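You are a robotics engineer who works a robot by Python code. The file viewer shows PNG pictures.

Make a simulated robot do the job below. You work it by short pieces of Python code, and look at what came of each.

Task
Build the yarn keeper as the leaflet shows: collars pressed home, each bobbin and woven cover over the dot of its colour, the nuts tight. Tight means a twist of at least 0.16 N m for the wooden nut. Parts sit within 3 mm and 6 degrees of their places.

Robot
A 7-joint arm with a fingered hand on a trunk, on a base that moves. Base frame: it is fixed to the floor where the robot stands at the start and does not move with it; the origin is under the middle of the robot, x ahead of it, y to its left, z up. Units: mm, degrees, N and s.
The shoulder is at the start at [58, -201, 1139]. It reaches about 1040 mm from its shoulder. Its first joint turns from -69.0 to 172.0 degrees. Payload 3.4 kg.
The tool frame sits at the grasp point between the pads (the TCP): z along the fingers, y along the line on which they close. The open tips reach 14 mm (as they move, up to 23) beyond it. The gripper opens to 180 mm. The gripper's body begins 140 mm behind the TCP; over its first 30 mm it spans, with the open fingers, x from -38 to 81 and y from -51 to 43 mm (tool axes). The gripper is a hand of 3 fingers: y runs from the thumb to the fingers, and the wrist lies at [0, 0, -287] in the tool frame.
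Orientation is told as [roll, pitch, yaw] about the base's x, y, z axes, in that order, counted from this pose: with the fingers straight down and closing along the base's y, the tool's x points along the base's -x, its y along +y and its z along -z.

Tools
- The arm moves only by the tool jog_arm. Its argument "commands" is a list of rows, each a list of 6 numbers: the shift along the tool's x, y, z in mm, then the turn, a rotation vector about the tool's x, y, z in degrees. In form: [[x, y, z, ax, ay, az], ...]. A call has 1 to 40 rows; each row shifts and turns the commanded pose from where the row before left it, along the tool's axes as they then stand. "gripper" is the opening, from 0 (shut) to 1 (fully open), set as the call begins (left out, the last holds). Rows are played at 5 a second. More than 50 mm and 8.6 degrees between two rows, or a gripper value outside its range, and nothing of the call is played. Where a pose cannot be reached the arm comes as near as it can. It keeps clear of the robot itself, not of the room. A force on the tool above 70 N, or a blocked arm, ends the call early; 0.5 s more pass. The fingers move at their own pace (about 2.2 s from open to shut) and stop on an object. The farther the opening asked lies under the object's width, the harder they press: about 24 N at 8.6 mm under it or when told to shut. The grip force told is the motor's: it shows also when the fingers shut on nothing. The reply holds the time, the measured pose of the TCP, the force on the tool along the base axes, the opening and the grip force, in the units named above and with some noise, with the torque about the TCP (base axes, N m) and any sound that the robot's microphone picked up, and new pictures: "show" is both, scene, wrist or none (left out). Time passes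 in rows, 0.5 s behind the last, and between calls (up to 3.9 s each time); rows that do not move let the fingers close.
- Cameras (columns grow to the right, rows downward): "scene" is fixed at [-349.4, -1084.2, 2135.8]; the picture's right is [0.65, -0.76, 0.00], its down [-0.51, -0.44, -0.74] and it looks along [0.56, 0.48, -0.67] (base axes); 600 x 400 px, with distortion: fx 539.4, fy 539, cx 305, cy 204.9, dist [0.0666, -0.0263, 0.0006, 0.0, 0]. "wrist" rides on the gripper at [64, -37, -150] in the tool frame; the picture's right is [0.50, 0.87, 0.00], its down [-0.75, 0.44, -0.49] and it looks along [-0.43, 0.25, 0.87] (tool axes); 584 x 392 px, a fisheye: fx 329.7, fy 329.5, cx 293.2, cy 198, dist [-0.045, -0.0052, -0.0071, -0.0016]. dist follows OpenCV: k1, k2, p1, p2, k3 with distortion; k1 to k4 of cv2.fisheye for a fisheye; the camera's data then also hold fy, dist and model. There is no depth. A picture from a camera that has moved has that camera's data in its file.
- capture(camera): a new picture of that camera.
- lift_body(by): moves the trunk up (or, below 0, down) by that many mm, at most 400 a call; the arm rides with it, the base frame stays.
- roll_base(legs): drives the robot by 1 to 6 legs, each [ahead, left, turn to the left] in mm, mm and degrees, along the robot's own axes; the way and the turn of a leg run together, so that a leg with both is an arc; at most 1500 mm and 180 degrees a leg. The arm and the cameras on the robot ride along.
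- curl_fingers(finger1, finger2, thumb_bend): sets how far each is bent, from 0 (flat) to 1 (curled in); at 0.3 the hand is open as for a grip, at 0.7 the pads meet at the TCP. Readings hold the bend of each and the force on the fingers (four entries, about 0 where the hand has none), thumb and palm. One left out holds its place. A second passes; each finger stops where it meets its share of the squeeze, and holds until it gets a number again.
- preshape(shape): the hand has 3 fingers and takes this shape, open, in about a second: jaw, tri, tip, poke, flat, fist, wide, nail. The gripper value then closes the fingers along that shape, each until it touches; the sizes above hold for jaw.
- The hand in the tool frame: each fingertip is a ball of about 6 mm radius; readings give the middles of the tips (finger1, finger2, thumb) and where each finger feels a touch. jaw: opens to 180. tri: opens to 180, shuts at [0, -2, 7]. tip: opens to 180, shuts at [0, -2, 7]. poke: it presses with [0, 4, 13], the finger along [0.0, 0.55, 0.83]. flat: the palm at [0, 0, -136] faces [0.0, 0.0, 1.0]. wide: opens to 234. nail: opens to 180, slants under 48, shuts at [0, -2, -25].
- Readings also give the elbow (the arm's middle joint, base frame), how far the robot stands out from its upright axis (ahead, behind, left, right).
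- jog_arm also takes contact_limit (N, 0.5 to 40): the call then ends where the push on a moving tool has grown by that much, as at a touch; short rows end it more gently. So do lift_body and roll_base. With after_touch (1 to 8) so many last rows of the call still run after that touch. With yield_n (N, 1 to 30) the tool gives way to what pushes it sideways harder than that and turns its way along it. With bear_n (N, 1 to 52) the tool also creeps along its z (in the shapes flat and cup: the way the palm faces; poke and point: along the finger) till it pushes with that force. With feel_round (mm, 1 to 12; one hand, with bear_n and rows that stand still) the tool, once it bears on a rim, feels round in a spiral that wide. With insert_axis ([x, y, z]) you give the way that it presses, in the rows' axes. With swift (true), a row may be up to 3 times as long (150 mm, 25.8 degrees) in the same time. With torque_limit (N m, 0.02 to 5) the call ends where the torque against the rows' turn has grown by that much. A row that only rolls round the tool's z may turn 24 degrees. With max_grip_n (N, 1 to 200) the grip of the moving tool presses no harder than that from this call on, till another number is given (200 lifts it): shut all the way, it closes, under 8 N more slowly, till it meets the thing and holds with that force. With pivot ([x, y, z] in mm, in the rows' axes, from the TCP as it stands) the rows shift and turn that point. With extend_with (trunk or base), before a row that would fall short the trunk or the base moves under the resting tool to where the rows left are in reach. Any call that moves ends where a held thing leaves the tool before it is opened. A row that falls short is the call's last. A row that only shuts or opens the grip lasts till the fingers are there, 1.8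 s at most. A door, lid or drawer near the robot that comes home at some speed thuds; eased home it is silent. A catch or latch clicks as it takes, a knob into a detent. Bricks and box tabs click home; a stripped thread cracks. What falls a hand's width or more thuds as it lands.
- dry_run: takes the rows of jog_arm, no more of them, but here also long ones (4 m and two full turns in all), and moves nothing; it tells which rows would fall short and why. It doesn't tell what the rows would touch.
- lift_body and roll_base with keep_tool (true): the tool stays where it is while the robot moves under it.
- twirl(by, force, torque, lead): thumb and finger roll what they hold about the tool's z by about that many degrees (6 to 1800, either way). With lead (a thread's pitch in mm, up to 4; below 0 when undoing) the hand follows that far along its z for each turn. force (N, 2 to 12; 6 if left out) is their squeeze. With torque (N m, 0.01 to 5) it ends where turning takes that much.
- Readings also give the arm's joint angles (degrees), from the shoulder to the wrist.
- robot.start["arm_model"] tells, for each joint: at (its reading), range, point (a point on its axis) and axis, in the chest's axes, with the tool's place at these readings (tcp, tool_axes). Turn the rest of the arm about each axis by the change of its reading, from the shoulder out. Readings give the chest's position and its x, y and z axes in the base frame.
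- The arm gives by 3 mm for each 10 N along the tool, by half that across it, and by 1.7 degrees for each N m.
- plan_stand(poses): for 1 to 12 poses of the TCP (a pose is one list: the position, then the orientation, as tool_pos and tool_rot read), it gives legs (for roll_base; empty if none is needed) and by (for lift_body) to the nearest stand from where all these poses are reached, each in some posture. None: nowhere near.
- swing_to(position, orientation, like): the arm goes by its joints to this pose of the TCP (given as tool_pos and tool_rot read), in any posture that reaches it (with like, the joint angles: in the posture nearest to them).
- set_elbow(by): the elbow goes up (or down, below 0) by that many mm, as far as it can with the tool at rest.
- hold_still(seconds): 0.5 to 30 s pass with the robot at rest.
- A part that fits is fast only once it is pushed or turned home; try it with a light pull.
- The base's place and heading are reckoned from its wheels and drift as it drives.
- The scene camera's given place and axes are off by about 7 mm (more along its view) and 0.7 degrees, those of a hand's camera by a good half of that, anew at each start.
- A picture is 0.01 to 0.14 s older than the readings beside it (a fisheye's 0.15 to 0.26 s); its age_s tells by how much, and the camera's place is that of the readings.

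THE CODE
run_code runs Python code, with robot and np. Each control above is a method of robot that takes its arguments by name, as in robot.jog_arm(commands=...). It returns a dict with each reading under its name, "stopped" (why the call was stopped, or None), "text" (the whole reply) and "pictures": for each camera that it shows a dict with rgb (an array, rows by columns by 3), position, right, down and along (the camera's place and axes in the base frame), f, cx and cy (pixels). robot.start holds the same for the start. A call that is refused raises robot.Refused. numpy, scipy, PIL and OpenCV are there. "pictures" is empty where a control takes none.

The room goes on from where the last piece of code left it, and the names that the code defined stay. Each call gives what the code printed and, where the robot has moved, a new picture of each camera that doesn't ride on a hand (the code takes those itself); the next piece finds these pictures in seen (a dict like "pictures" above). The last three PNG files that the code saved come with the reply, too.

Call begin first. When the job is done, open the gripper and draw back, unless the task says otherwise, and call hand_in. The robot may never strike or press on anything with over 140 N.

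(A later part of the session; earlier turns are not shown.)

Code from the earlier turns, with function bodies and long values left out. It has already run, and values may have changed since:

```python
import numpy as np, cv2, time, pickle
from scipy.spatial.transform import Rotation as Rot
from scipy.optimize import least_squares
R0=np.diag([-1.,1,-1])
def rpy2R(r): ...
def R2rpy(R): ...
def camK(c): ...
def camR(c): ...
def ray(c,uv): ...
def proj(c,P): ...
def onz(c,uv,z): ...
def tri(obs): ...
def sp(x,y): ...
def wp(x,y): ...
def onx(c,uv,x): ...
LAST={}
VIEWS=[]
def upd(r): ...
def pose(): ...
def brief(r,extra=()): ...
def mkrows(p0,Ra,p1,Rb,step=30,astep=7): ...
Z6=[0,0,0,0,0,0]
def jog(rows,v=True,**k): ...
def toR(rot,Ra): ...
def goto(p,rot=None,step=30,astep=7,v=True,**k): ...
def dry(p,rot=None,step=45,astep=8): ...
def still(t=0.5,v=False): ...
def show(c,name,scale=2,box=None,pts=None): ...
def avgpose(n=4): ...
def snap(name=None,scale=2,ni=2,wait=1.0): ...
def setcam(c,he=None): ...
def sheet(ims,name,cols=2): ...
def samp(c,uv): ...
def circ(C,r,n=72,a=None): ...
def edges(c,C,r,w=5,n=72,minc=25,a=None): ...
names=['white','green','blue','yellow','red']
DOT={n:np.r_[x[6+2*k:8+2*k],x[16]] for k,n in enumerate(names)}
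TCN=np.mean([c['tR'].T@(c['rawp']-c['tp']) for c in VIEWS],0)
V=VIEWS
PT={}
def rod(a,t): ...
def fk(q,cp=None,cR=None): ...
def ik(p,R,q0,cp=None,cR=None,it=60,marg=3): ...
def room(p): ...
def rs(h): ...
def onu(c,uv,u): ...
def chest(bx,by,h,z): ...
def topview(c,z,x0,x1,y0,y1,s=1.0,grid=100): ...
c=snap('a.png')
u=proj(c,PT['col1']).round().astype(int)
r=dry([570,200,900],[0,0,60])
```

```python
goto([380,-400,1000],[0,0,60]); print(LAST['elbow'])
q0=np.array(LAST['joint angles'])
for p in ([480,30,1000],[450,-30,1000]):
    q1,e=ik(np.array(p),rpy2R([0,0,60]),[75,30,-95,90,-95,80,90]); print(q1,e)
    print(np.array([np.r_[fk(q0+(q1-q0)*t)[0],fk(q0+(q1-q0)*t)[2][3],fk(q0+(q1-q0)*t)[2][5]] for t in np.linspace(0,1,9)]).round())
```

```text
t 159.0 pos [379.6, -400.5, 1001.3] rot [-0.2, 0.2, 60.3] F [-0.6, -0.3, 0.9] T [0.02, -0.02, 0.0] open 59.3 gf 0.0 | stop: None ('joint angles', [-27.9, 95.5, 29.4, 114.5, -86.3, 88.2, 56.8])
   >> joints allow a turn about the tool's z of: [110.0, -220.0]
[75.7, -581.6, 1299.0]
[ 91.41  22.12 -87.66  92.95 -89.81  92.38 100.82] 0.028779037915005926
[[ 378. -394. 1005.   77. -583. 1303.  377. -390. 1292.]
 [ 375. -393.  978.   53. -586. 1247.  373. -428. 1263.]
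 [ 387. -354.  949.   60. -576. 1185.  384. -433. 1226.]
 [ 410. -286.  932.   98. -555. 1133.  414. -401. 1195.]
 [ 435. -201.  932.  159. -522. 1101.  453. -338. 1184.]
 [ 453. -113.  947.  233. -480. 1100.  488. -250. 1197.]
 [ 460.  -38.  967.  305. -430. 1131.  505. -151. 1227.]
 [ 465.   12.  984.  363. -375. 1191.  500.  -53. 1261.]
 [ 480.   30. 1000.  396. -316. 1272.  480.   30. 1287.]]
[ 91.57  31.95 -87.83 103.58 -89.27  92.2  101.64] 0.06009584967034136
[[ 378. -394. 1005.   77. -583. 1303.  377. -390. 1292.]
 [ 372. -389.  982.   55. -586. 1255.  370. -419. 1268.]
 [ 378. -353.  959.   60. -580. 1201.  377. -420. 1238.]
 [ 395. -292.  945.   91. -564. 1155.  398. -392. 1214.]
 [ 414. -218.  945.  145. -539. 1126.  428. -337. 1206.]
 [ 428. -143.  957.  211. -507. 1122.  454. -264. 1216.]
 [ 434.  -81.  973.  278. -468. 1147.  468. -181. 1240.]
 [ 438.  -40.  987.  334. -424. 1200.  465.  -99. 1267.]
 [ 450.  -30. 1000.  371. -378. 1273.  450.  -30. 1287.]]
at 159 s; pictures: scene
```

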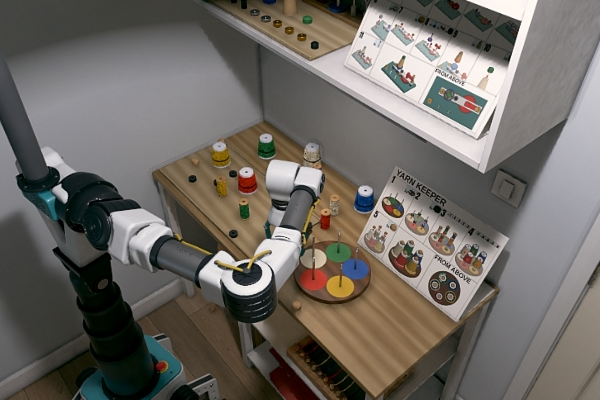

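```python
try:
    q1,e=ik(np.array([450,0,1040]),rpy2R([0,0,60]),[75,30,-75,90,-95,80,90]); print(q1,e)
    print(np.array([np.r_[fk(q0+(q1-q0)*t)[0]] for t in np.linspace(0,1,9)]).round()[:,2])
    r=upd(robot.swing_to(position=[450,0,1040],orientation=[0,0,60],like=[float(a) for a in q1])); brief(r,('elbow','joint angles'))
except robot.Refused as e: print('refused',e)
```

```text
[ 88.17  26.36 -77.58 100.57 -90.8  101.36 103.8 ] 0.01337473566157972
[1005.  985.  963.  951.  954.  971.  995. 1018. 1040.]
t 164.2 pos [449.4, -1.8, 1039.2] rot [0.0, -0.1, 60.0] F [-0.5, 0.1, -1.0] T [-0.02, -0.02, -0.02] open 59.3 gf 0.1 | stop: None ('elbow', [385.4, -338.8, 1255.5]) ('joint angles', [87.3, 25.9, -76.5, 101.0, -91.5, 102.3, 104.5])
at 164 s; pictures: scene
```

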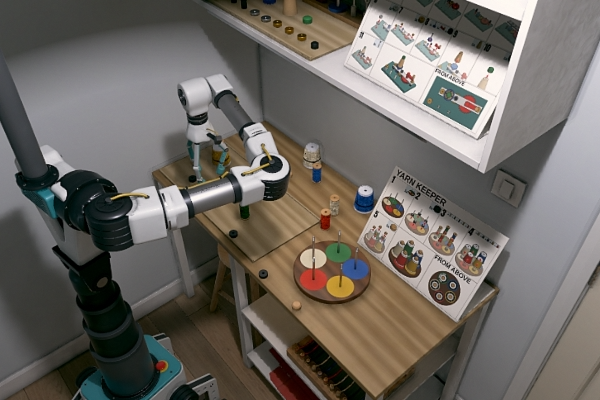

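```python
goto([430,-250,930],[0,0,60]); print(LAST['elbow'])
goto([412,-269,830],[0,0,60]); c=snap(); print(c['id'],LAST['elbow'])
def enh(c,g=0.5):
    d=dict(c); d['rgb']=(255*(c['rgb']/255.)**g).astype(np.uint8); return d
def crop(c,P,h=40,s=8,pts=None,g=None):
    u=proj(c,P).round().astype(int); return show(enh(c,g) if g else c,None,s,(u[0]-h,u[1]-h,u[0]+h,u[1]+h),pts)
def fitcirc(cs,C,r,fixz=True,ws=(4,2.5,2),minc=8,g=None,a=None,fixr=False):
    x=np.r_[C,r].astype(float); z0=C[2]
    for w in ws:
        E=[edges(enh(c,g) if g else c,x[:3],x[3],w,48,minc,a) for c in cs]
        def f(y):
            o=[np.linalg.norm(onz(c,e,y[2])[:,:2]-y[:2],axis=1)-y[3] for c,e in zip(cs,E) if len(e)>1]
            return np.r_[np.concatenate(o),(y[2]-z0)*(100 if fixz else 0.001),(y[3]-r)*(100 if fixr else 0)]
        s=least_squares(f,x,loss='cauchy',f_scale=0.25); x=s.x
    return x,round(float(np.median(abs(s.fun))),2),E
x,e,E=fitcirc([V[25],c],[411,-268,790],4.4,fixz=False,g=.5); print(x,e)
sheet([crop(V[25],x[:3],pts=E[0],g=.5),crop(c,x[:3],pts=E[1],g=.5)],'a.png')
```

```text
t 166.9 pos [429.7, -248.7, 930.1] rot [0.1, -0.2, 60.1] F [-0.2, 0.4, 0.0] T [-0.02, -0.02, 0.01] open 59.3 gf 0.0 | stop: None ('joint angles', [75.0, 63.7, -79.0, 113.0, -98.2, 89.5, 78.6])
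   >> joints allow a turn about the tool's z of: [90.0, -250.0]
[219.8, -530.9, 1231.1]
t 168.3 pos [412.3, -269.2, 830.8] rot [0.0, 0.0, 60.0] F [0.3, -0.1, 0.2] T [-0.02, 0.01, -0.01] open 59.3 gf 0.0 | stop: None ('joint angles', [65.6, 65.5, -84.0, 110.7, -106.3, 77.9, 76.5])
   >> joints allow a turn about the tool's z of: [100.0, -250.0]
26 [199.3, -541.1, 1204.8]
[ 410.93 -270.16  798.66    4.  ] 0.25
at 169 s; pictures: scene, a.png
```

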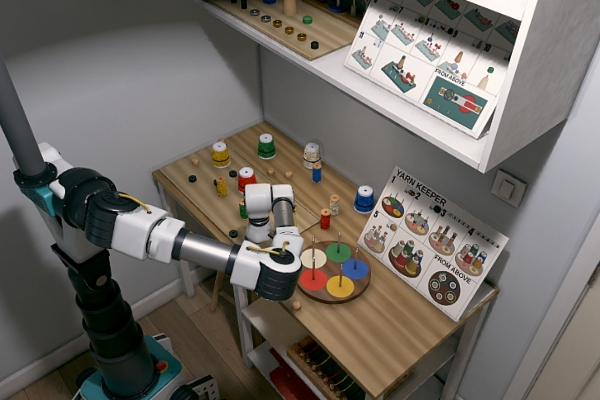

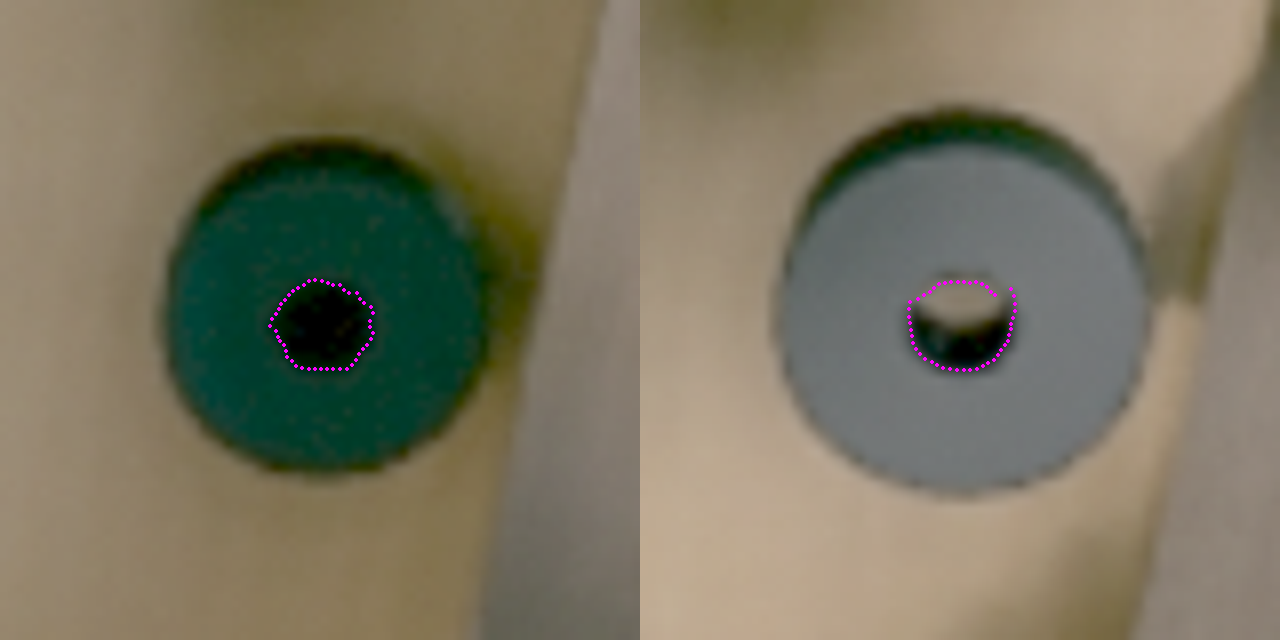

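```python
def rel(d,n=1,**k):
    p,R=pose(); dd=R.T@np.array(d,float)/n
    return jog([np.r_[dd,0,0,0]]*n,**k)
rel([-1,0,-18],2)
r=rel([0,0,-30],20,contact_limit=3); print(r['text'])
c=snap('a.png'); print(LAST['text'])
```

```text
t 170.2 pos [411.1, -268.6, 814.3] rot [0.0, 0.0, 60.0] F [-0.3, -0.2, 0.7] T [0.01, -0.01, 0.02] open 59.3 gf 0.0 | stop: None
   >> joints allow a turn about the tool's z of: [100.0, -250.0]
t 174.0 pos [410.6, -268.7, 794.5] rot [0.0, -0.1, 60.0] F [0.9, 0.3, 0.9] T [0.05, -0.01, 0.02] open 59.8 gf 0.1 | stop: stopped in row 16: the force on the tool changed by as much as was asked; the commanded pose now lies on the row's line, as far along as the tool got
   >> touch: [-, [-30.6, 18.8, 13.5], [1.3, -39.4, 14.6]]
   >> joints allow a turn about the tool's z of: [100.0, -250.0]
   >> stopped in row 16: the force on the tool changed by as much as was asked; the commanded pose now lies on the row's line, as far along as the tool got
clock: 174.0
tool_pos: [410.6, -268.7, 794.5]
tool_rot: [0.0, -0.1, 60.0]
ft_force: [0.9, 0.3, 0.9]
wrist_torque: [0.05, -0.01, 0.02]
opening: 59.8
finger_force: 0.1
shape: jaw
bend: [0.57, 0.57, 0.57]
finger forces: [0.1, 0.6, 0.0, 0.1, 0.3, 0.1]
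fingertips: [[30.6, 18.0, 7.0], [-31.7, 18.4, 6.6], [-0.6, -36.1, 7.8]]
touch: [-, [-30.6, 18.8, 13.5], [1.3, -39.4, 14.6]]
joint angles: [62.3, 63.8, -86.0, 107.4, -109.3, 73.3, 76.1]
elbow: [201.2, -532.9, 1197.0]
joints allow a turn about the tool's z of: [100.0, -250.0]
trunk travel left (down, up): [-396.0, 146.0]
robot x, y, heading: [-0.4, 1.1, 0.1]
stands out: [513.0, 255.0, 236.0, 612.0]
chest position: [7.5, -6.9, 1289.5]
chest axes: [[0.9998, 0.0001, -0.0182], [0.0, 1.0, 0.005], [0.0182, -0.005, 0.9998]]
stopped in row 16: the force on the tool changed by as much as was asked; the commanded pose now lies on the row's line, as far along as the tool got
clock: 175.0
tool_pos: [410.3, -268.2, 794.8]
tool_rot: [0.0, -0.1, 60.0]
ft_force: [0.4, 0.1, 1.4]
mean force: [0.4, -0.25, 1.94]
wrist_torque: [0.05, -0.04, -0.02]
opening: 59.4
finger_force: 0.0
shape: jaw
bend: [0.57, 0.57, 0.57]
finger forces: [0.0, 1.5, 0.0, 0.0, 0.0, 0.0]
fingertips: [[30.6, 18.0, 7.0], [-31.7, 18.4, 6.6], [-0.6, -36.1, 7.8]]
touch: [-, [-30.3, 17.8, 16.0], -]
joint angles: [62.2, 63.7, -86.0, 107.5, -109.3, 73.3, 76.2]
elbow: [201.2, -532.9, 1197.0]
trunk travel left (down, up): [-396.0, 146.0]
robot x, y, heading: [-0.3, 1.1, 0.1]
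stands out: [513.0, 255.0, 236.0, 612.0]
chest position: [7.6, -7.0, 1289.6]
chest axes: [[0.9998, 0.0001, -0.0182], [0.0, 1.0, 0.0051], [0.0182, -0.0051, 0.9998]]
at 175 s; pictures: scene, a.png
```

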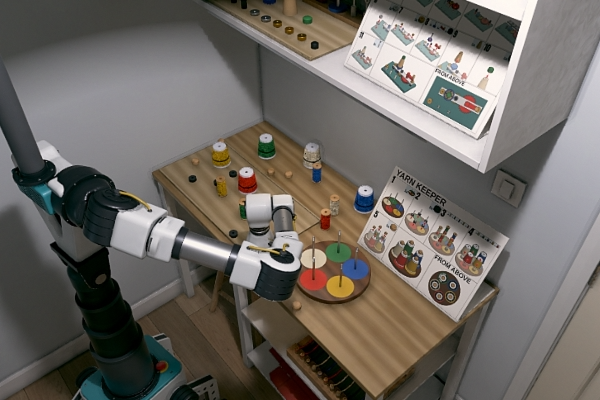

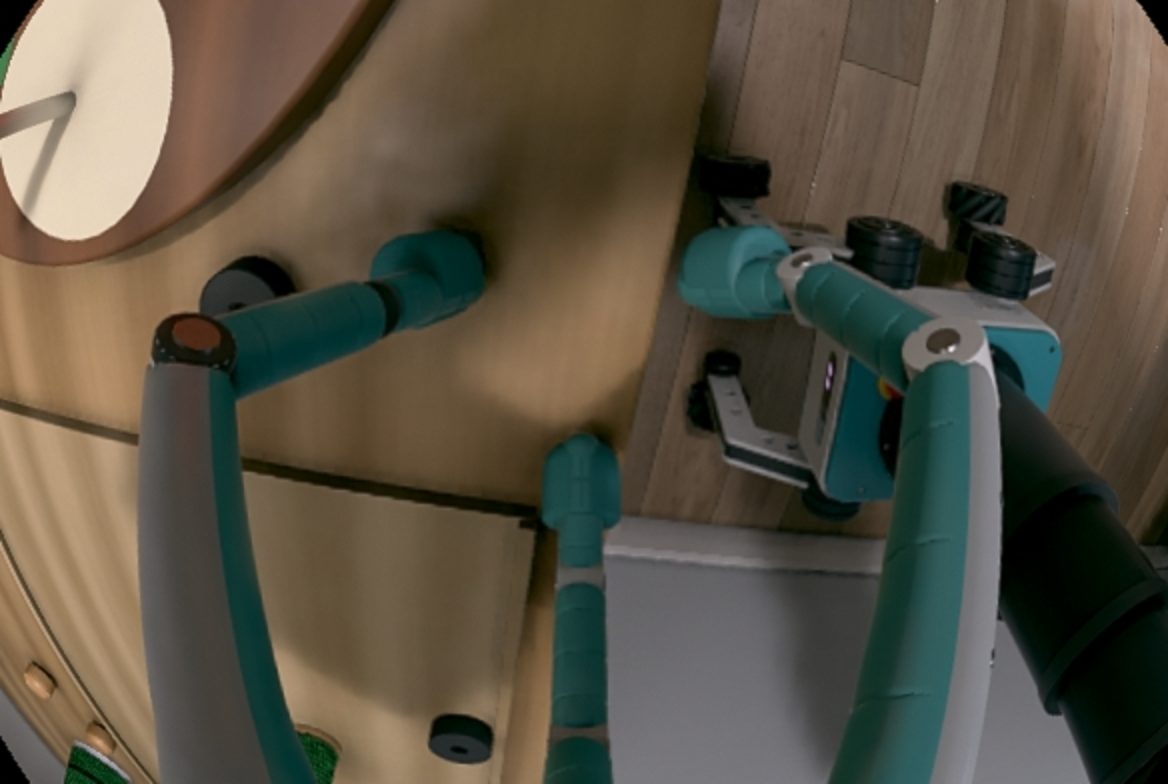

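```python
print(onz(c,wp(248,290),788))
rel([0,0,110],5)
c=snap('a.png')
sheet([show(V[26],None,1.3),show(c,None,1.3)],'b.png')
```

```text
[ 507.03 -286.06  788.  ]
t 176.6 pos [411.6, -269.8, 903.2] rot [0.0, 0.3, 60.0] F [-0.5, 0.3, -0.4] T [-0.01, 0.02, -0.02] open 59.6 gf 0.1 | stop: None
   >> joints allow a turn about the tool's z of: [90.0, -250.0]
at 178 s; pictures: scene, a.png, b.png
```

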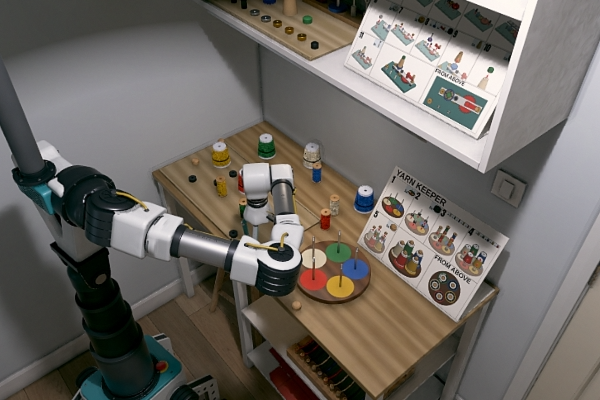

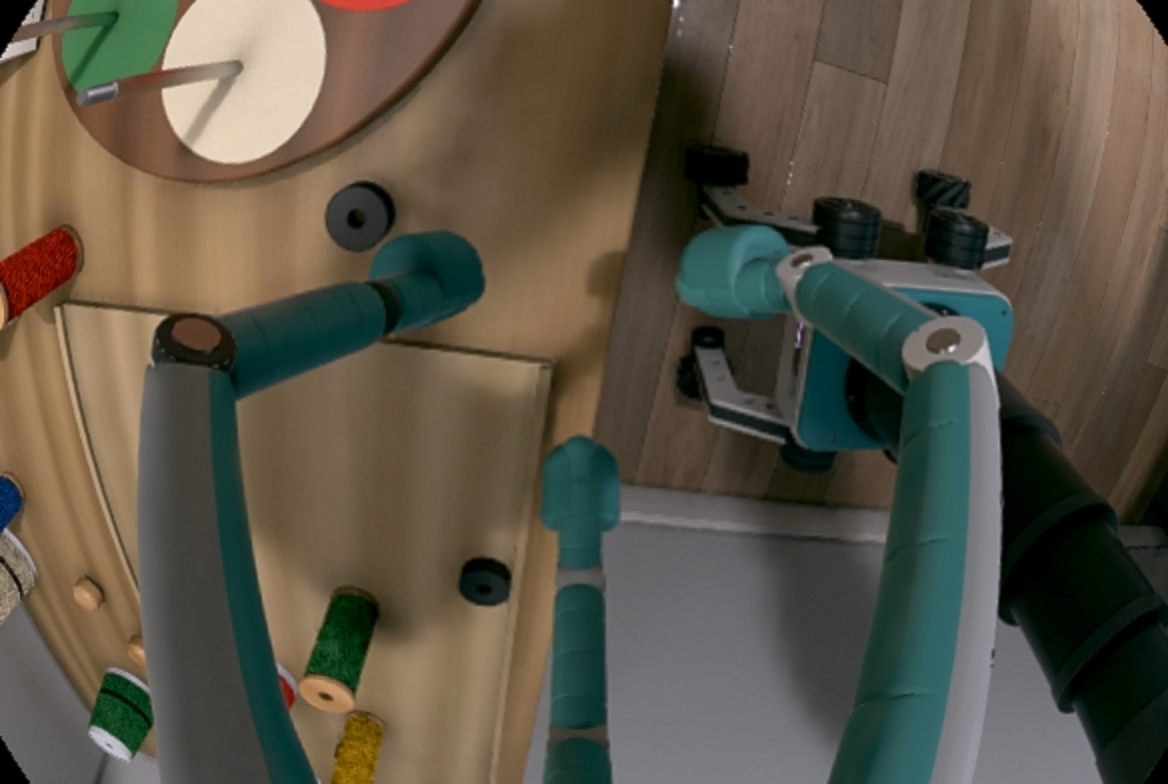

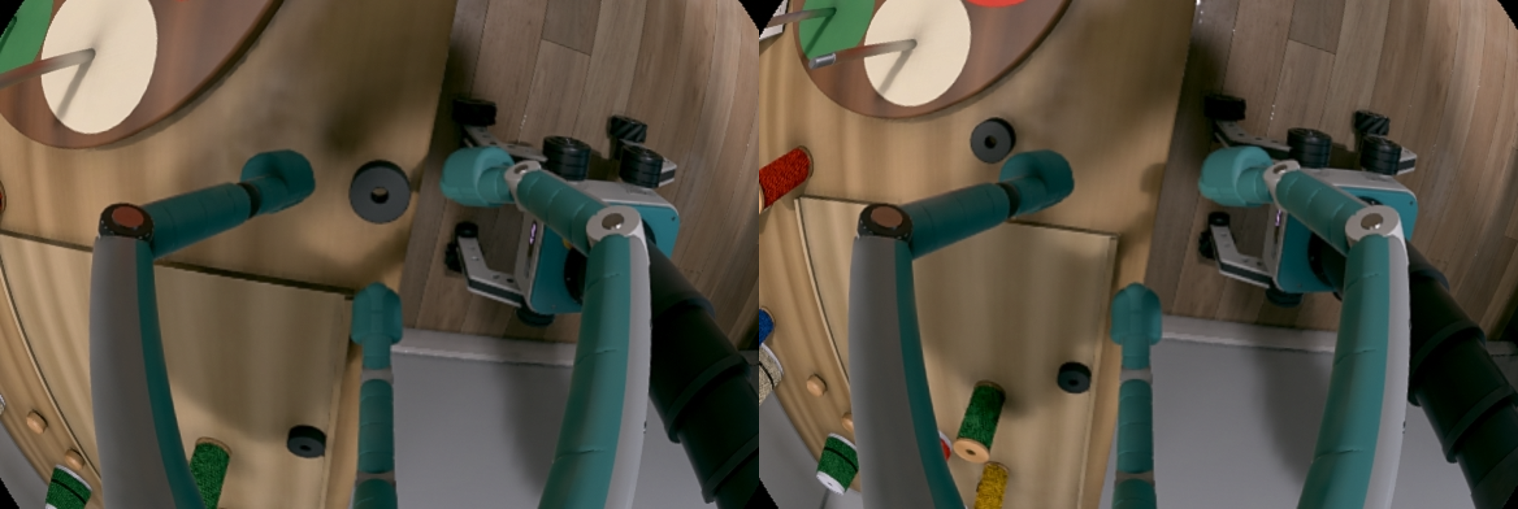

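```python
lib5=r'''
ZT=780.7
def rel(d,n=1,**k):
    p,R=pose(); dd=R.T@np.array(d,float)/n
    return jog([np.r_[dd,0,0,0]]*n,**k)
def enh(c,g=0.5):
    d=dict(c); d['rgb']=(255*(c['rgb']/255.)**g).astype(np.uint8); return d
def crop(c,P,h=40,s=8,pts=None,g=None):
    u=proj(c,P).round().astype(int); return show(enh(c,g) if g else c,None,s,(u[0]-h,u[1]-h,u[0]+h,u[1]+h),pts)
def fitcyl(c,xy,r,z0,z1,ws=(7,4,2.5),fixr=True,minc=14,r1=None):
    """silhouette fit of a short upright cylinder"""
    x=np.r_[xy[:2],r].astype(float); dr=0 if r1 is None else r1-r
    for w in ws:
        d=x[:2]-c['position'][:2]; a0=np.arctan2(d[1],d[0]); aa=np.radians(np.linspace(-82,82,28))
        Et=edges(c,np.r_[x[:2],z1],x[2]+dr,w,0,minc,a0+aa); Eb=edges(c,np.r_[x[:2],z0],x[2],w,0,minc,a0+np.pi+aa)
        Q=[onz(c,e,z).reshape(-1,3)[:,:2] for e,z in ((Et,z1),(Eb,z0))]
        f=lambda y: np.r_[np.linalg.norm(Q[0]-y[:2],axis=1)-y[2]-dr,np.linalg.norm(Q[1]-y[:2],axis=1)-y[2],(y[2]-r)*(100 if fixr else 0)]
        s=least_squares(f,x,loss='cauchy',f_scale=0.3); x=s.x
    return x,round(float(np.median(abs(s.fun))),2),np.vstack([Et,Eb])
def fitcirc(cs,C,r,fixz=True,ws=(4,2.5,2),minc=8,g=None,a=None,fixr=False):
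    x=np.r_[C,r].astype(float); z0=C[2]
    for w in ws:
        E=[edges(enh(c,g) if g else c,x[:3],x[3],w,48,minc,a) for c in cs]
        def f(y):
            o=[np.linalg.norm(onz(c,e,y[2])[:,:2]-y[:2],axis=1)-y[3] for c,e in zip(cs,E) if len(e)>1]
            return np.r_[np.concatenate(o),(y[2]-z0)*(100 if fixz else 0.001),(y[3]-r)*(100 if fixr else 0)]
        s=least_squares(f,x,loss='cauchy',f_scale=0.25); x=s.x
    return x,round(float(np.median(abs(s.fun))),2),E
_brief=brief
def brief(r,extra=()):
    r=dict(r); r['text']='\n'.join(l for l in r['text'].split('\n') if not l.startswith(('joints allow','stopped in','mean force')))
    _brief(r,extra)
'''
open('lib5.py','w').write(lib5); exec(lib5)
P=onz(c,wp(356,218),791); print(P)
goto([P[0],P[1],930],[0,0,87],gripper=0.27)
goto([P[0],P[1],835],[0,0,87]); c=snap('b.png')
x,e,E=fitcyl(c,P,14.3,ZT,ZT+11,fixr=False); print(x,e)
crop(c,np.r_[x[:2],790],pts=E).save('a.png')
```

```text
[ 510.67 -280.97  791.  ]
t 179.1 pos [510.2, -280.7, 931.1] rot [0.2, -0.1, 86.6] F [-0.4, 0.6, -0.3] T [-0.01, 0.01, -0.02] open 48.0 gf 0.1 | stop: None ('joint angles', [76.0, 59.0, -79.8, 96.4, -98.1, 88.4, 40.3])
t 180.4 pos [511.4, -281.8, 835.9] rot [-0.1, 0.3, 87.1] F [0.5, -0.9, -0.2] T [-0.02, 0.02, -0.03] open 48.0 gf 0.0 | stop: None ('joint angles', [68.1, 56.8, -82.3, 92.1, -103.5, 79.3, 38.7])
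[ 507.63 -281.09   15.14] 0.11
at 181 s; pictures: scene, b.png, a.png
```

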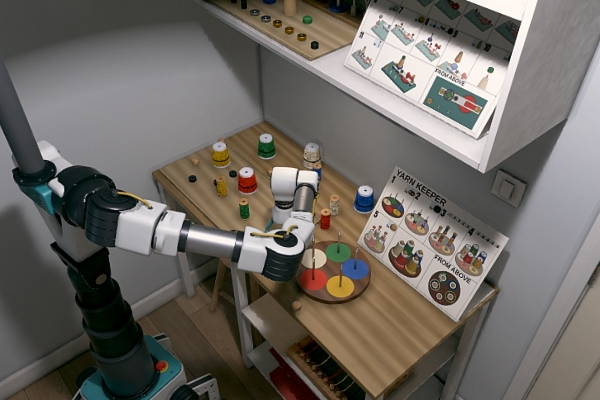

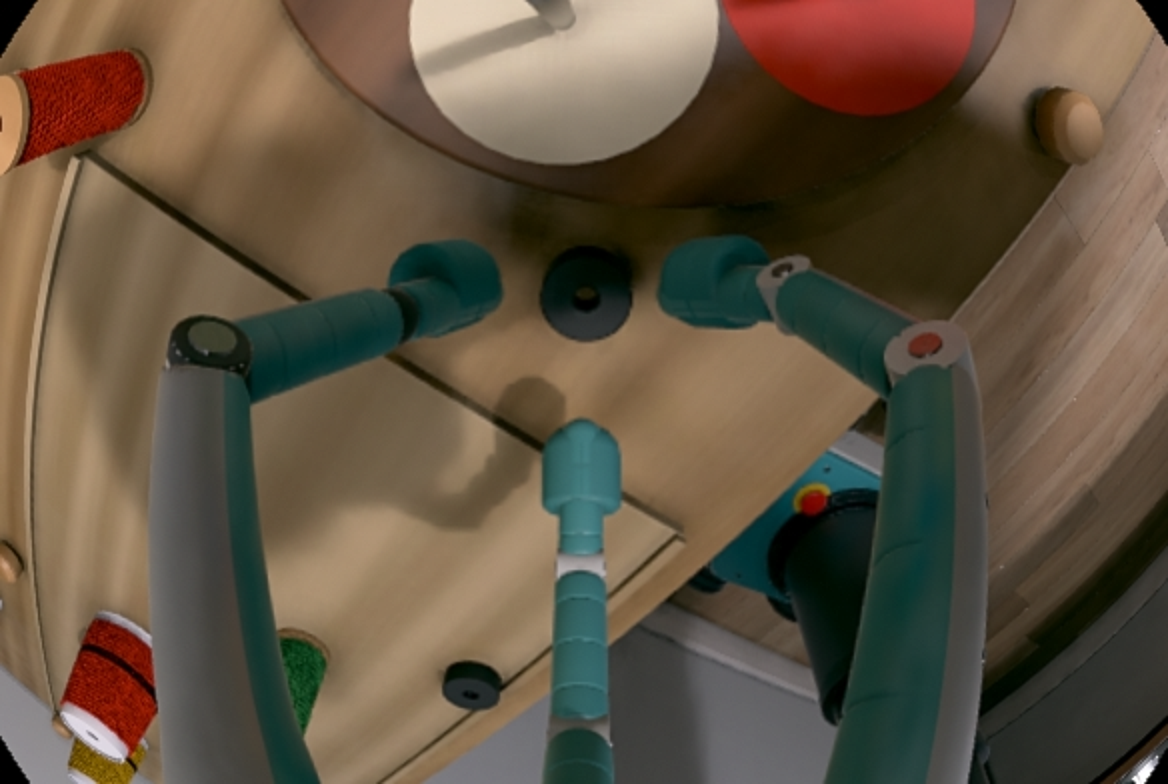

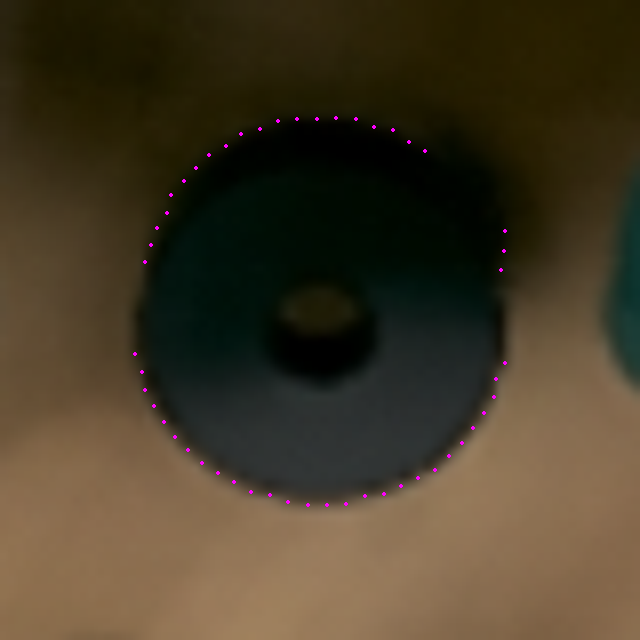

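```python
d=np.r_[x[:2]-c['tp'][:2],803-c['tp'][2]]; rel(d,3)
r=rel([0,0,-14],10,contact_limit=2.5)
rel([0,0,0.8]); c=snap()
x,e,E=fitcyl(c,x,15,ZT,ZT+11); print(x,e,c['tp'])
show(c,'a.png',4,(180,90,400,290),E)
```

```text
t 182.7 pos [506.9, -280.2, 801.9] rot [-0.1, 0.3, 87.1] F [0.4, -1.3, -0.9] T [0.0, 0.01, 0.03] open 48.0 gf 0.1 | stop: None
t 184.9 pos [507.8, -280.1, 793.3] rot [-0.1, 0.2, 87.1] F [0.2, 0.0, 0.5] T [0.03, 0.03, 0.01] open 48.4 gf 0.0 | stop: stopped in row 8: the force on the tool changed by as much as was asked; the commanded pose now lies on the row's line, as far along as the tool got
   >> touch: [-, [-27.6, 14.9, 14.6], -]
t 185.7 pos [506.8, -279.8, 794.5] rot [-0.1, 0.3, 87.1] F [-0.8, 0.0, 0.7] T [0.04, 0.0, -0.01] open 48.4 gf 0.0 | stop: None
[ 507.74 -281.31   15.  ] 0.08 [ 507.  -280.   794.5]
at 187 s; pictures: scene, a.png
```

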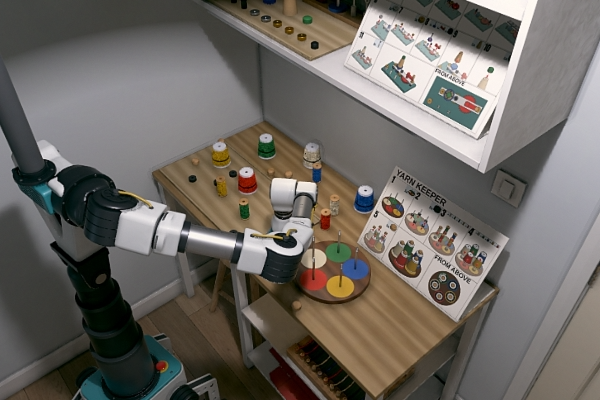

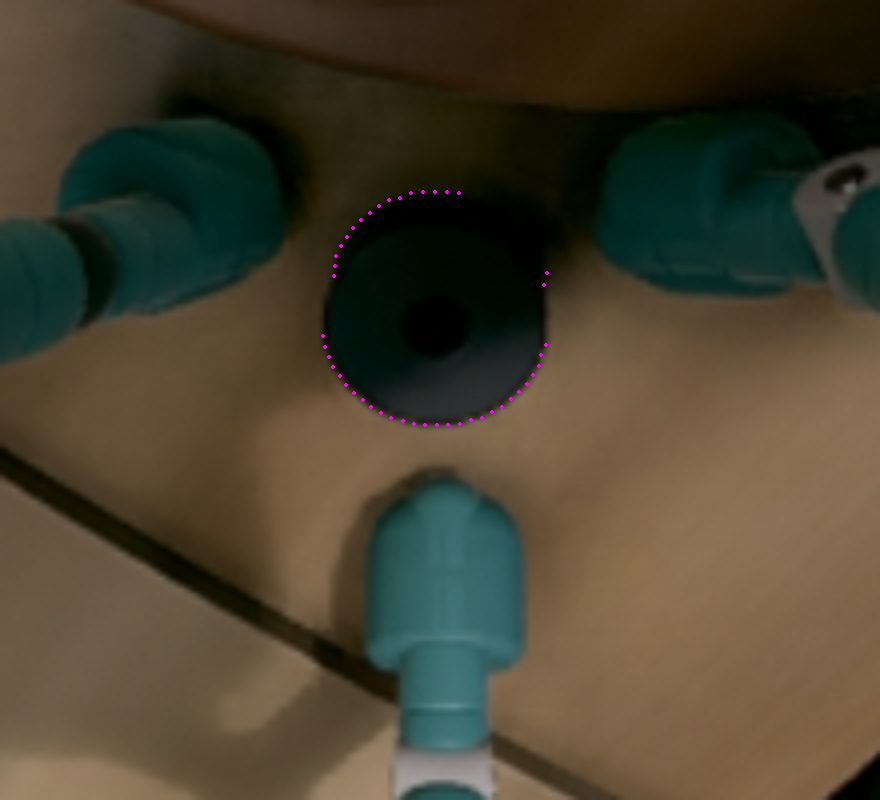

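```python
rel([0.5,-0.8,0.3],v=False)
r=jog([Z6]*10,gripper=0.0,max_grip_n=15); print(r['text'])
c0=snap()
rel([0,0,30],5); c=snap(); print(LAST['text'])
sheet([show(enh(k,.6),None,5,(220,120,360,260)) for k in (c0,c)],'a.png')
```

```text
t 190.5 pos [507.0, -281.1, 795.1] rot [-0.1, 0.3, 87.1] F [-0.5, 0.5, 0.6] T [-0.02, 0.02, 0.02] open 25.8 gf 14.7 | stop: None
   >> touch: [[12.7, 7.0, 6.9], [-13.2, 6.4, 7.0], [0.1, -13.3, 5.9]]
clock: 190.5
tool_pos: [507.0, -281.1, 795.1]
tool_rot: [-0.1, 0.3, 87.1]
ft_force: [-0.5, 0.5, 0.6]
mean force: [0.04, -0.07, -0.05]
wrist_torque: [-0.02, 0.02, 0.02]
opening: 25.8
finger_force: 14.7
shape: jaw
bend: [0.65, 0.65, 0.64]
finger forces: [13.2, 12.5, 0.0, 0.1, 15.1, 0.0]
fingertips: [[15.0, 9.9, 6.5], [-15.3, 9.1, 7.3], [-0.1, -17.7, 6.0]]
touch: [[12.7, 7.0, 6.9], [-13.2, 6.4, 7.0], [0.1, -13.3, 5.9]]
joint angles: [65.4, 55.5, -84.2, 89.7, -105.3, 74.8, 38.5]
elbow: [247.2, -500.6, 1187.8]
joints allow a turn about the tool's z of: [130.0, -210.0]
trunk travel left (down, up): [-397.0, 146.0]
robot x, y, heading: [-0.3, 1.1, 0.1]
stands out: [598.0, 255.0, 236.0, 580.0]
chest position: [7.4, -6.4, 1289.1]
chest axes: [[0.9998, 0.0001, -0.0186], [0.0, 1.0, 0.005], [0.0186, -0.005, 0.9998]]
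t 193.1 pos [506.8, -280.0, 825.2] rot [-0.1, 0.3, 87.1] F [-0.7, 0.2, 0.6] T [-0.03, 0.01, 0.04] open 26.2 gf 14.7 | stop: None
   >> touch: [[13.3, 7.2, 6.1], [-12.9, 6.0, 5.8], [0.2, -14.0, 6.4]]
clock: 194.1
tool_pos: [506.9, -280.0, 825.3]
tool_rot: [-0.1, 0.3, 87.1]
ft_force: [-0.2, -0.9, -0.3]
mean force: [0.28, -0.08, -0.12]
wrist_torque: [0.0, 0.02, 0.0]
opening: 26.2
finger_force: 14.9
shape: jaw
bend: [0.65, 0.65, 0.64]
finger forces: [13.0, 12.7, 0.0, 0.0, 15.8, 0.0]
fingertips: [[15.1, 8.8, 5.3], [-15.6, 8.2, 5.9], [-0.2, -17.3, 6.9]]
touch: [[12.5, 6.9, 5.6], [-12.8, 6.1, 5.9], [0.6, -13.0, 6.8]]
joint angles: [67.5, 56.6, -83.1, 92.0, -104.1, 77.9, 39.1]
elbow: [244.5, -508.8, 1198.3]
trunk travel left (down, up): [-397.0, 146.0]
robot x, y, heading: [-0.3, 1.1, 0.1]
stands out: [597.0, 255.0, 236.0, 586.0]
chest position: [7.4, -6.4, 1289.1]
chest axes: [[0.9998, 0.0001, -0.0186], [0.0, 1.0, 0.005], [0.0186, -0.005, 0.9998]]
at 194 s; pictures: scene, a.png
```

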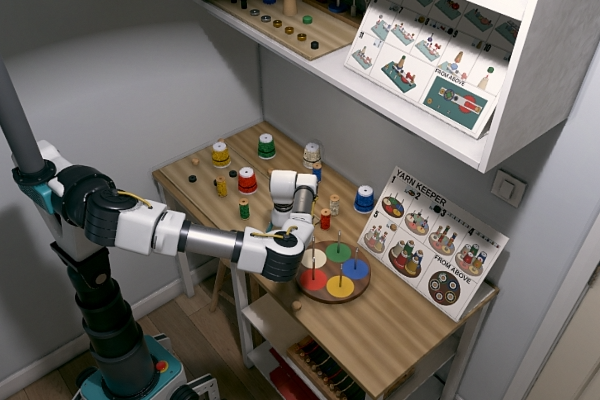

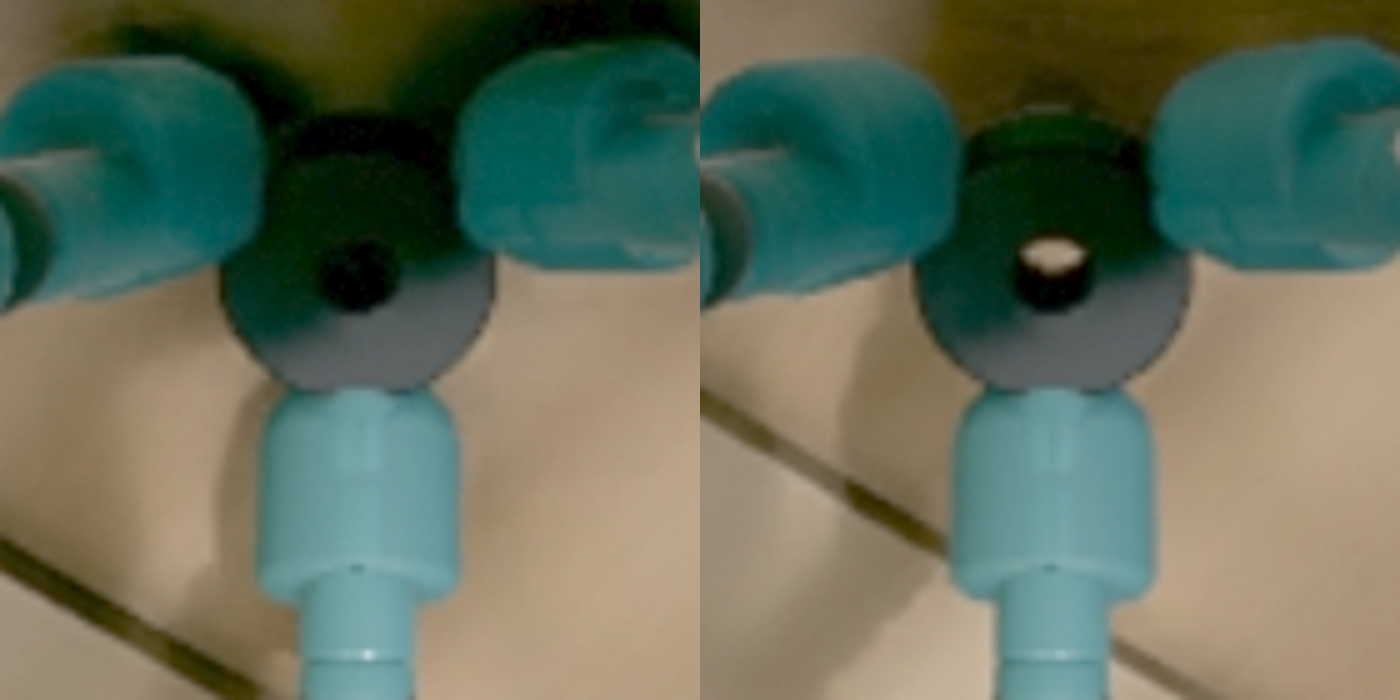

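```python
lib6=r'''
DOT0={k:v.copy() for k,v in DOT.items()}; CEN0=np.mean(list(DOT0.values()),0); RD=42.78; HROD=105
BP=np.zeros(6)   # dx,dy,dz,rx,ry,rz of the yarn base as seen now
def bpt(P,b=None):
    b=BP if b is None else b
    return Rot.from_rotvec(np.radians(b[3:])).apply(np.array(P)-CEN0)+CEN0+b[:3]
def bcam(c,b):
    M=Rot.from_rotvec(np.radians(b[3:])).as_matrix(); d=dict(c)
    d['position']=M.T@(c['position']-CEN0-b[:3])+CEN0
    for k in ('right','down','along'): d[k]=M.T@c[k]
    return d
def fingermask(c):
    hsv=cv2.cvtColor(c['rgb'],cv2.COLOR_RGB2HSV)
    m=((hsv[...,0]>80)&(hsv[...,0]<100)&(hsv[...,1]>70)).astype(np.uint8)
    return cv2.dilate(cv2.morphologyEx(m,cv2.MORPH_OPEN,np.ones((3,3),np.uint8)),np.ones((9,9),np.uint8))>0
def locbase(c,b0=None,ws=(7,4,2.5,2),v=True):
    b=np.array(BP if b0 is None else b0,float); fm=fingermask(c); bz=b[2]
    for w in ws:
        cb=bcam(c,b); E=[]
        for n in names:
            e=edges(cb,DOT0[n],RD,w,90,20)
            e=e[~fm[np.clip(e[:,1].round().astype(int),0,391),np.clip(e[:,0].round().astype(int),0,583)]]; E.append(e)
        def f(b):
            cb=bcam(c,b)
            return np.concatenate([np.linalg.norm(onz(cb,e,CEN0[2])[:,:2]-DOT0[n][:2],axis=1)-RD for n,e in zip(names,E) if len(e)>1]+[b[3:5]*1.5,[(b[2]-bz)*.2]])
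        s=least_squares(f,b,loss='cauchy',f_scale=0.25 if w<5 else 0.8); b=s.x
    if v: print('base',b,'inl',int((abs(s.fun)<.5).sum()),'/',len(s.fun),'med',round(float(np.median(abs(s.fun))),2))
    return b,np.vstack(E)
def tcam(c):
    """the same picture, in a frame fixed to the tool with z up (origin at the TCP)"""
    M=R0@c['tR'].T; d=dict(c); d['position']=R0@TCN+M@(c['position']-c['rawp'])
    for k in ('right','down','along'): d[k]=M@c[k]
    return d
def t2w(c,P): return c['rawp']+c['tR']@(R0@np.array(P)-TCN)
'''
open('lib6.py','w').write(lib6); exec(lib6)
rel([0,0,135],6)
goto(DOT['white']+[0,0,155],[0,0,124.5]); c=snap('a.png')
b,E=locbase(c)
ct=tcam(c); x,e,Eh=fitcirc([ct],[0,0,-3],4.2,g=.5); print(x,e)
x2,e2,Eo=fitcirc([ct],[0,0,-3],15,g=.5); print(x2,e2)
tip=bpt(DOT0['white']+[0,0,HROD],b); print(tip,t2w(c,x[:3]),c['tp'])
show(enh(c,.6),'b.png',7,(215,90,365,240),np.vstack([Eh[0],Eo[0],proj(c,tip),E]))
```

```text
t 195.8 pos [506.9, -279.9, 961.0] rot [-0.2, 0.3, 87.1] F [0.7, 0.5, -1.3] T [-0.02, -0.02, -0.03] open 26.3 gf 14.8 | stop: None
   >> touch: [[12.2, 6.1, 5.9], [-12.9, 5.7, 5.9], [-0.3, -15.3, 6.8]]
t 197.7 pos [556.0, -359.2, 961.2] rot [-0.3, -0.2, 124.5] F [0.3, 0.1, 0.7] T [0.01, 0.0, 0.0] open 26.3 gf 15.2 | stop: None ('joint angles', [79.2, 60.7, -78.8, 83.8, -96.0, 90.3, -12.0])
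   >> touch: [[12.9, 5.9, 6.0], [-13.4, 5.7, 6.2], [0.2, -14.8, 7.4]]
base [-0.82 -1.55  0.32  0.02 -0.05 -0.04] inl 281 / 307 med 0.12
[ 0.86  0.21 -3.    4.3 ] 0.11
[ 0.85 -0.05 -3.   15.01] 0.14
[ 555.54 -360.02  910.59] [ 555.12 -360.33  957.4 ] [ 555.9 -358.9  961.5]
at 199 s; pictures: scene, a.png, b.png
```

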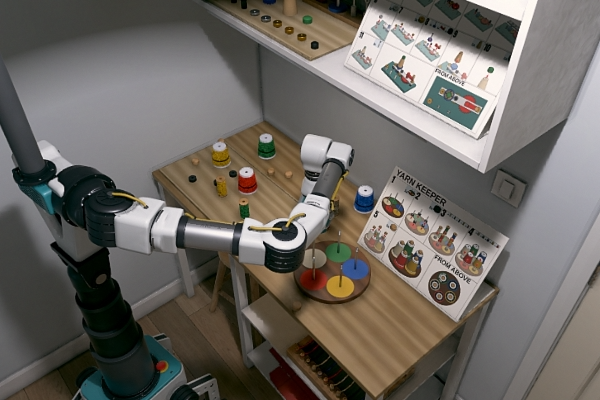

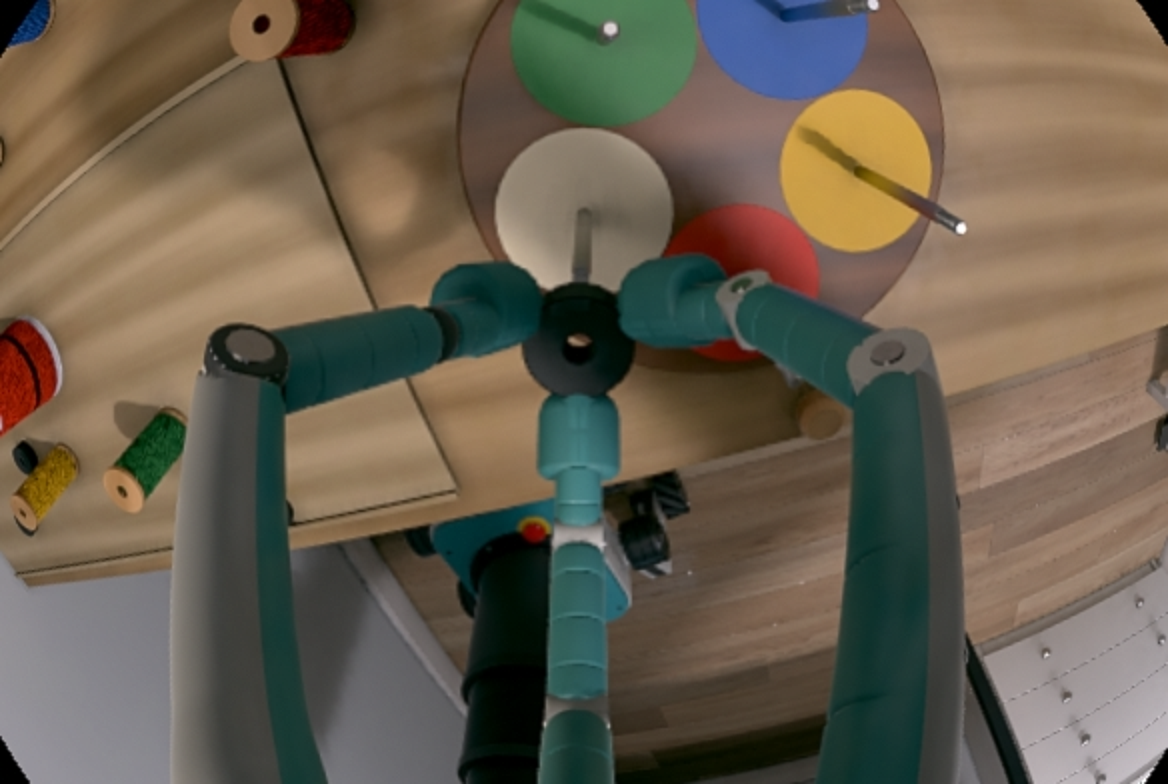

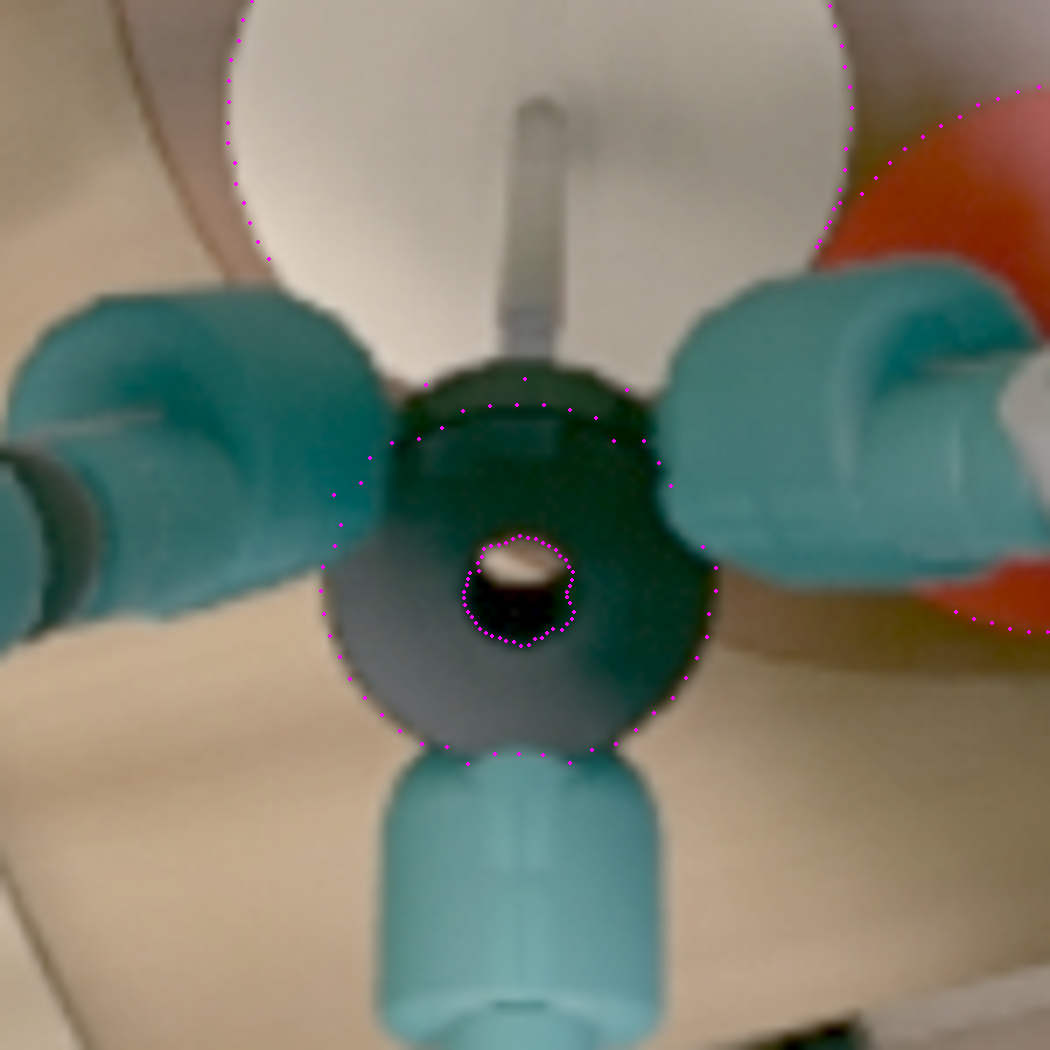

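```python
print(np.std([k['tR'].T@(k['rawp']-k['tp']) for k in VIEWS[14:]],0),np.mean([k['tR'].T@(k['rawp']-k['tp']) for k in VIEWS[14:]],0))
BP=b.copy(); BP[3:5]=0
rel([0.4,0.3,-31],3); c=snap(); b,E=locbase(c)
ct=tcam(c); x,e,Eh=fitcirc([ct],[0.8,0,-3],4.3,g=.5); print(x,e)
tip=bpt(DOT0['white']+[0,0,HROD],b); h=t2w(c,x[:3]); print(tip,h,tip-h)
rel(np.r_[(tip-h)[:2],0])
r=rel([0,0,-36],18,contact_limit=3)
c=snap(); show(enh(c,.6),'b.png',5,(215,90,365,240))
```

```text
[0.54 0.66 0.7 ] [  64.02  -37.2  -149.04]
t 199.7 pos [557.1, -358.6, 928.7] rot [-0.2, -0.2, 124.5] F [-0.7, 0.2, 0.0] T [0.0, 0.0, -0.02] open 27.2 gf 14.9 | stop: None
   >> touch: [[13.0, 5.7, 6.6], [-13.0, 5.2, 5.9], [0.4, -14.1, 6.6]]
base [-0.56  0.51  0.62  0.03 -0.21 -0.04] inl 282 / 298 med 0.1
[ 1.    0.11 -3.    4.3 ] 0.07
[ 555.49 -357.98  910.89] [ 556.78 -357.76  927.08] [ -1.28  -0.22 -16.19]
t 201.2 pos [557.7, -359.3, 930.5] rot [-0.3, -0.2, 124.5] F [0.5, -0.5, -0.6] T [0.03, -0.02, 0.03] open 27.2 gf 15.3 | stop: None
   >> touch: [[13.3, 5.4, 5.8], [-13.5, 5.5, 5.5], [-0.1, -15.2, 5.5]]
t 205.3 pos [555.2, -358.1, 894.6] rot [-0.2, -0.2, 124.5] F [-2.0, 1.8, 0.9] T [0.02, 0.02, -0.02] open 27.2 gf 14.9 | stop: None
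   >> touch: [[13.2, 5.0, 5.9], [-12.9, 5.8, 6.3], [-0.2, -14.9, 6.0]]
at 206 s; pictures: scene, b.png
```

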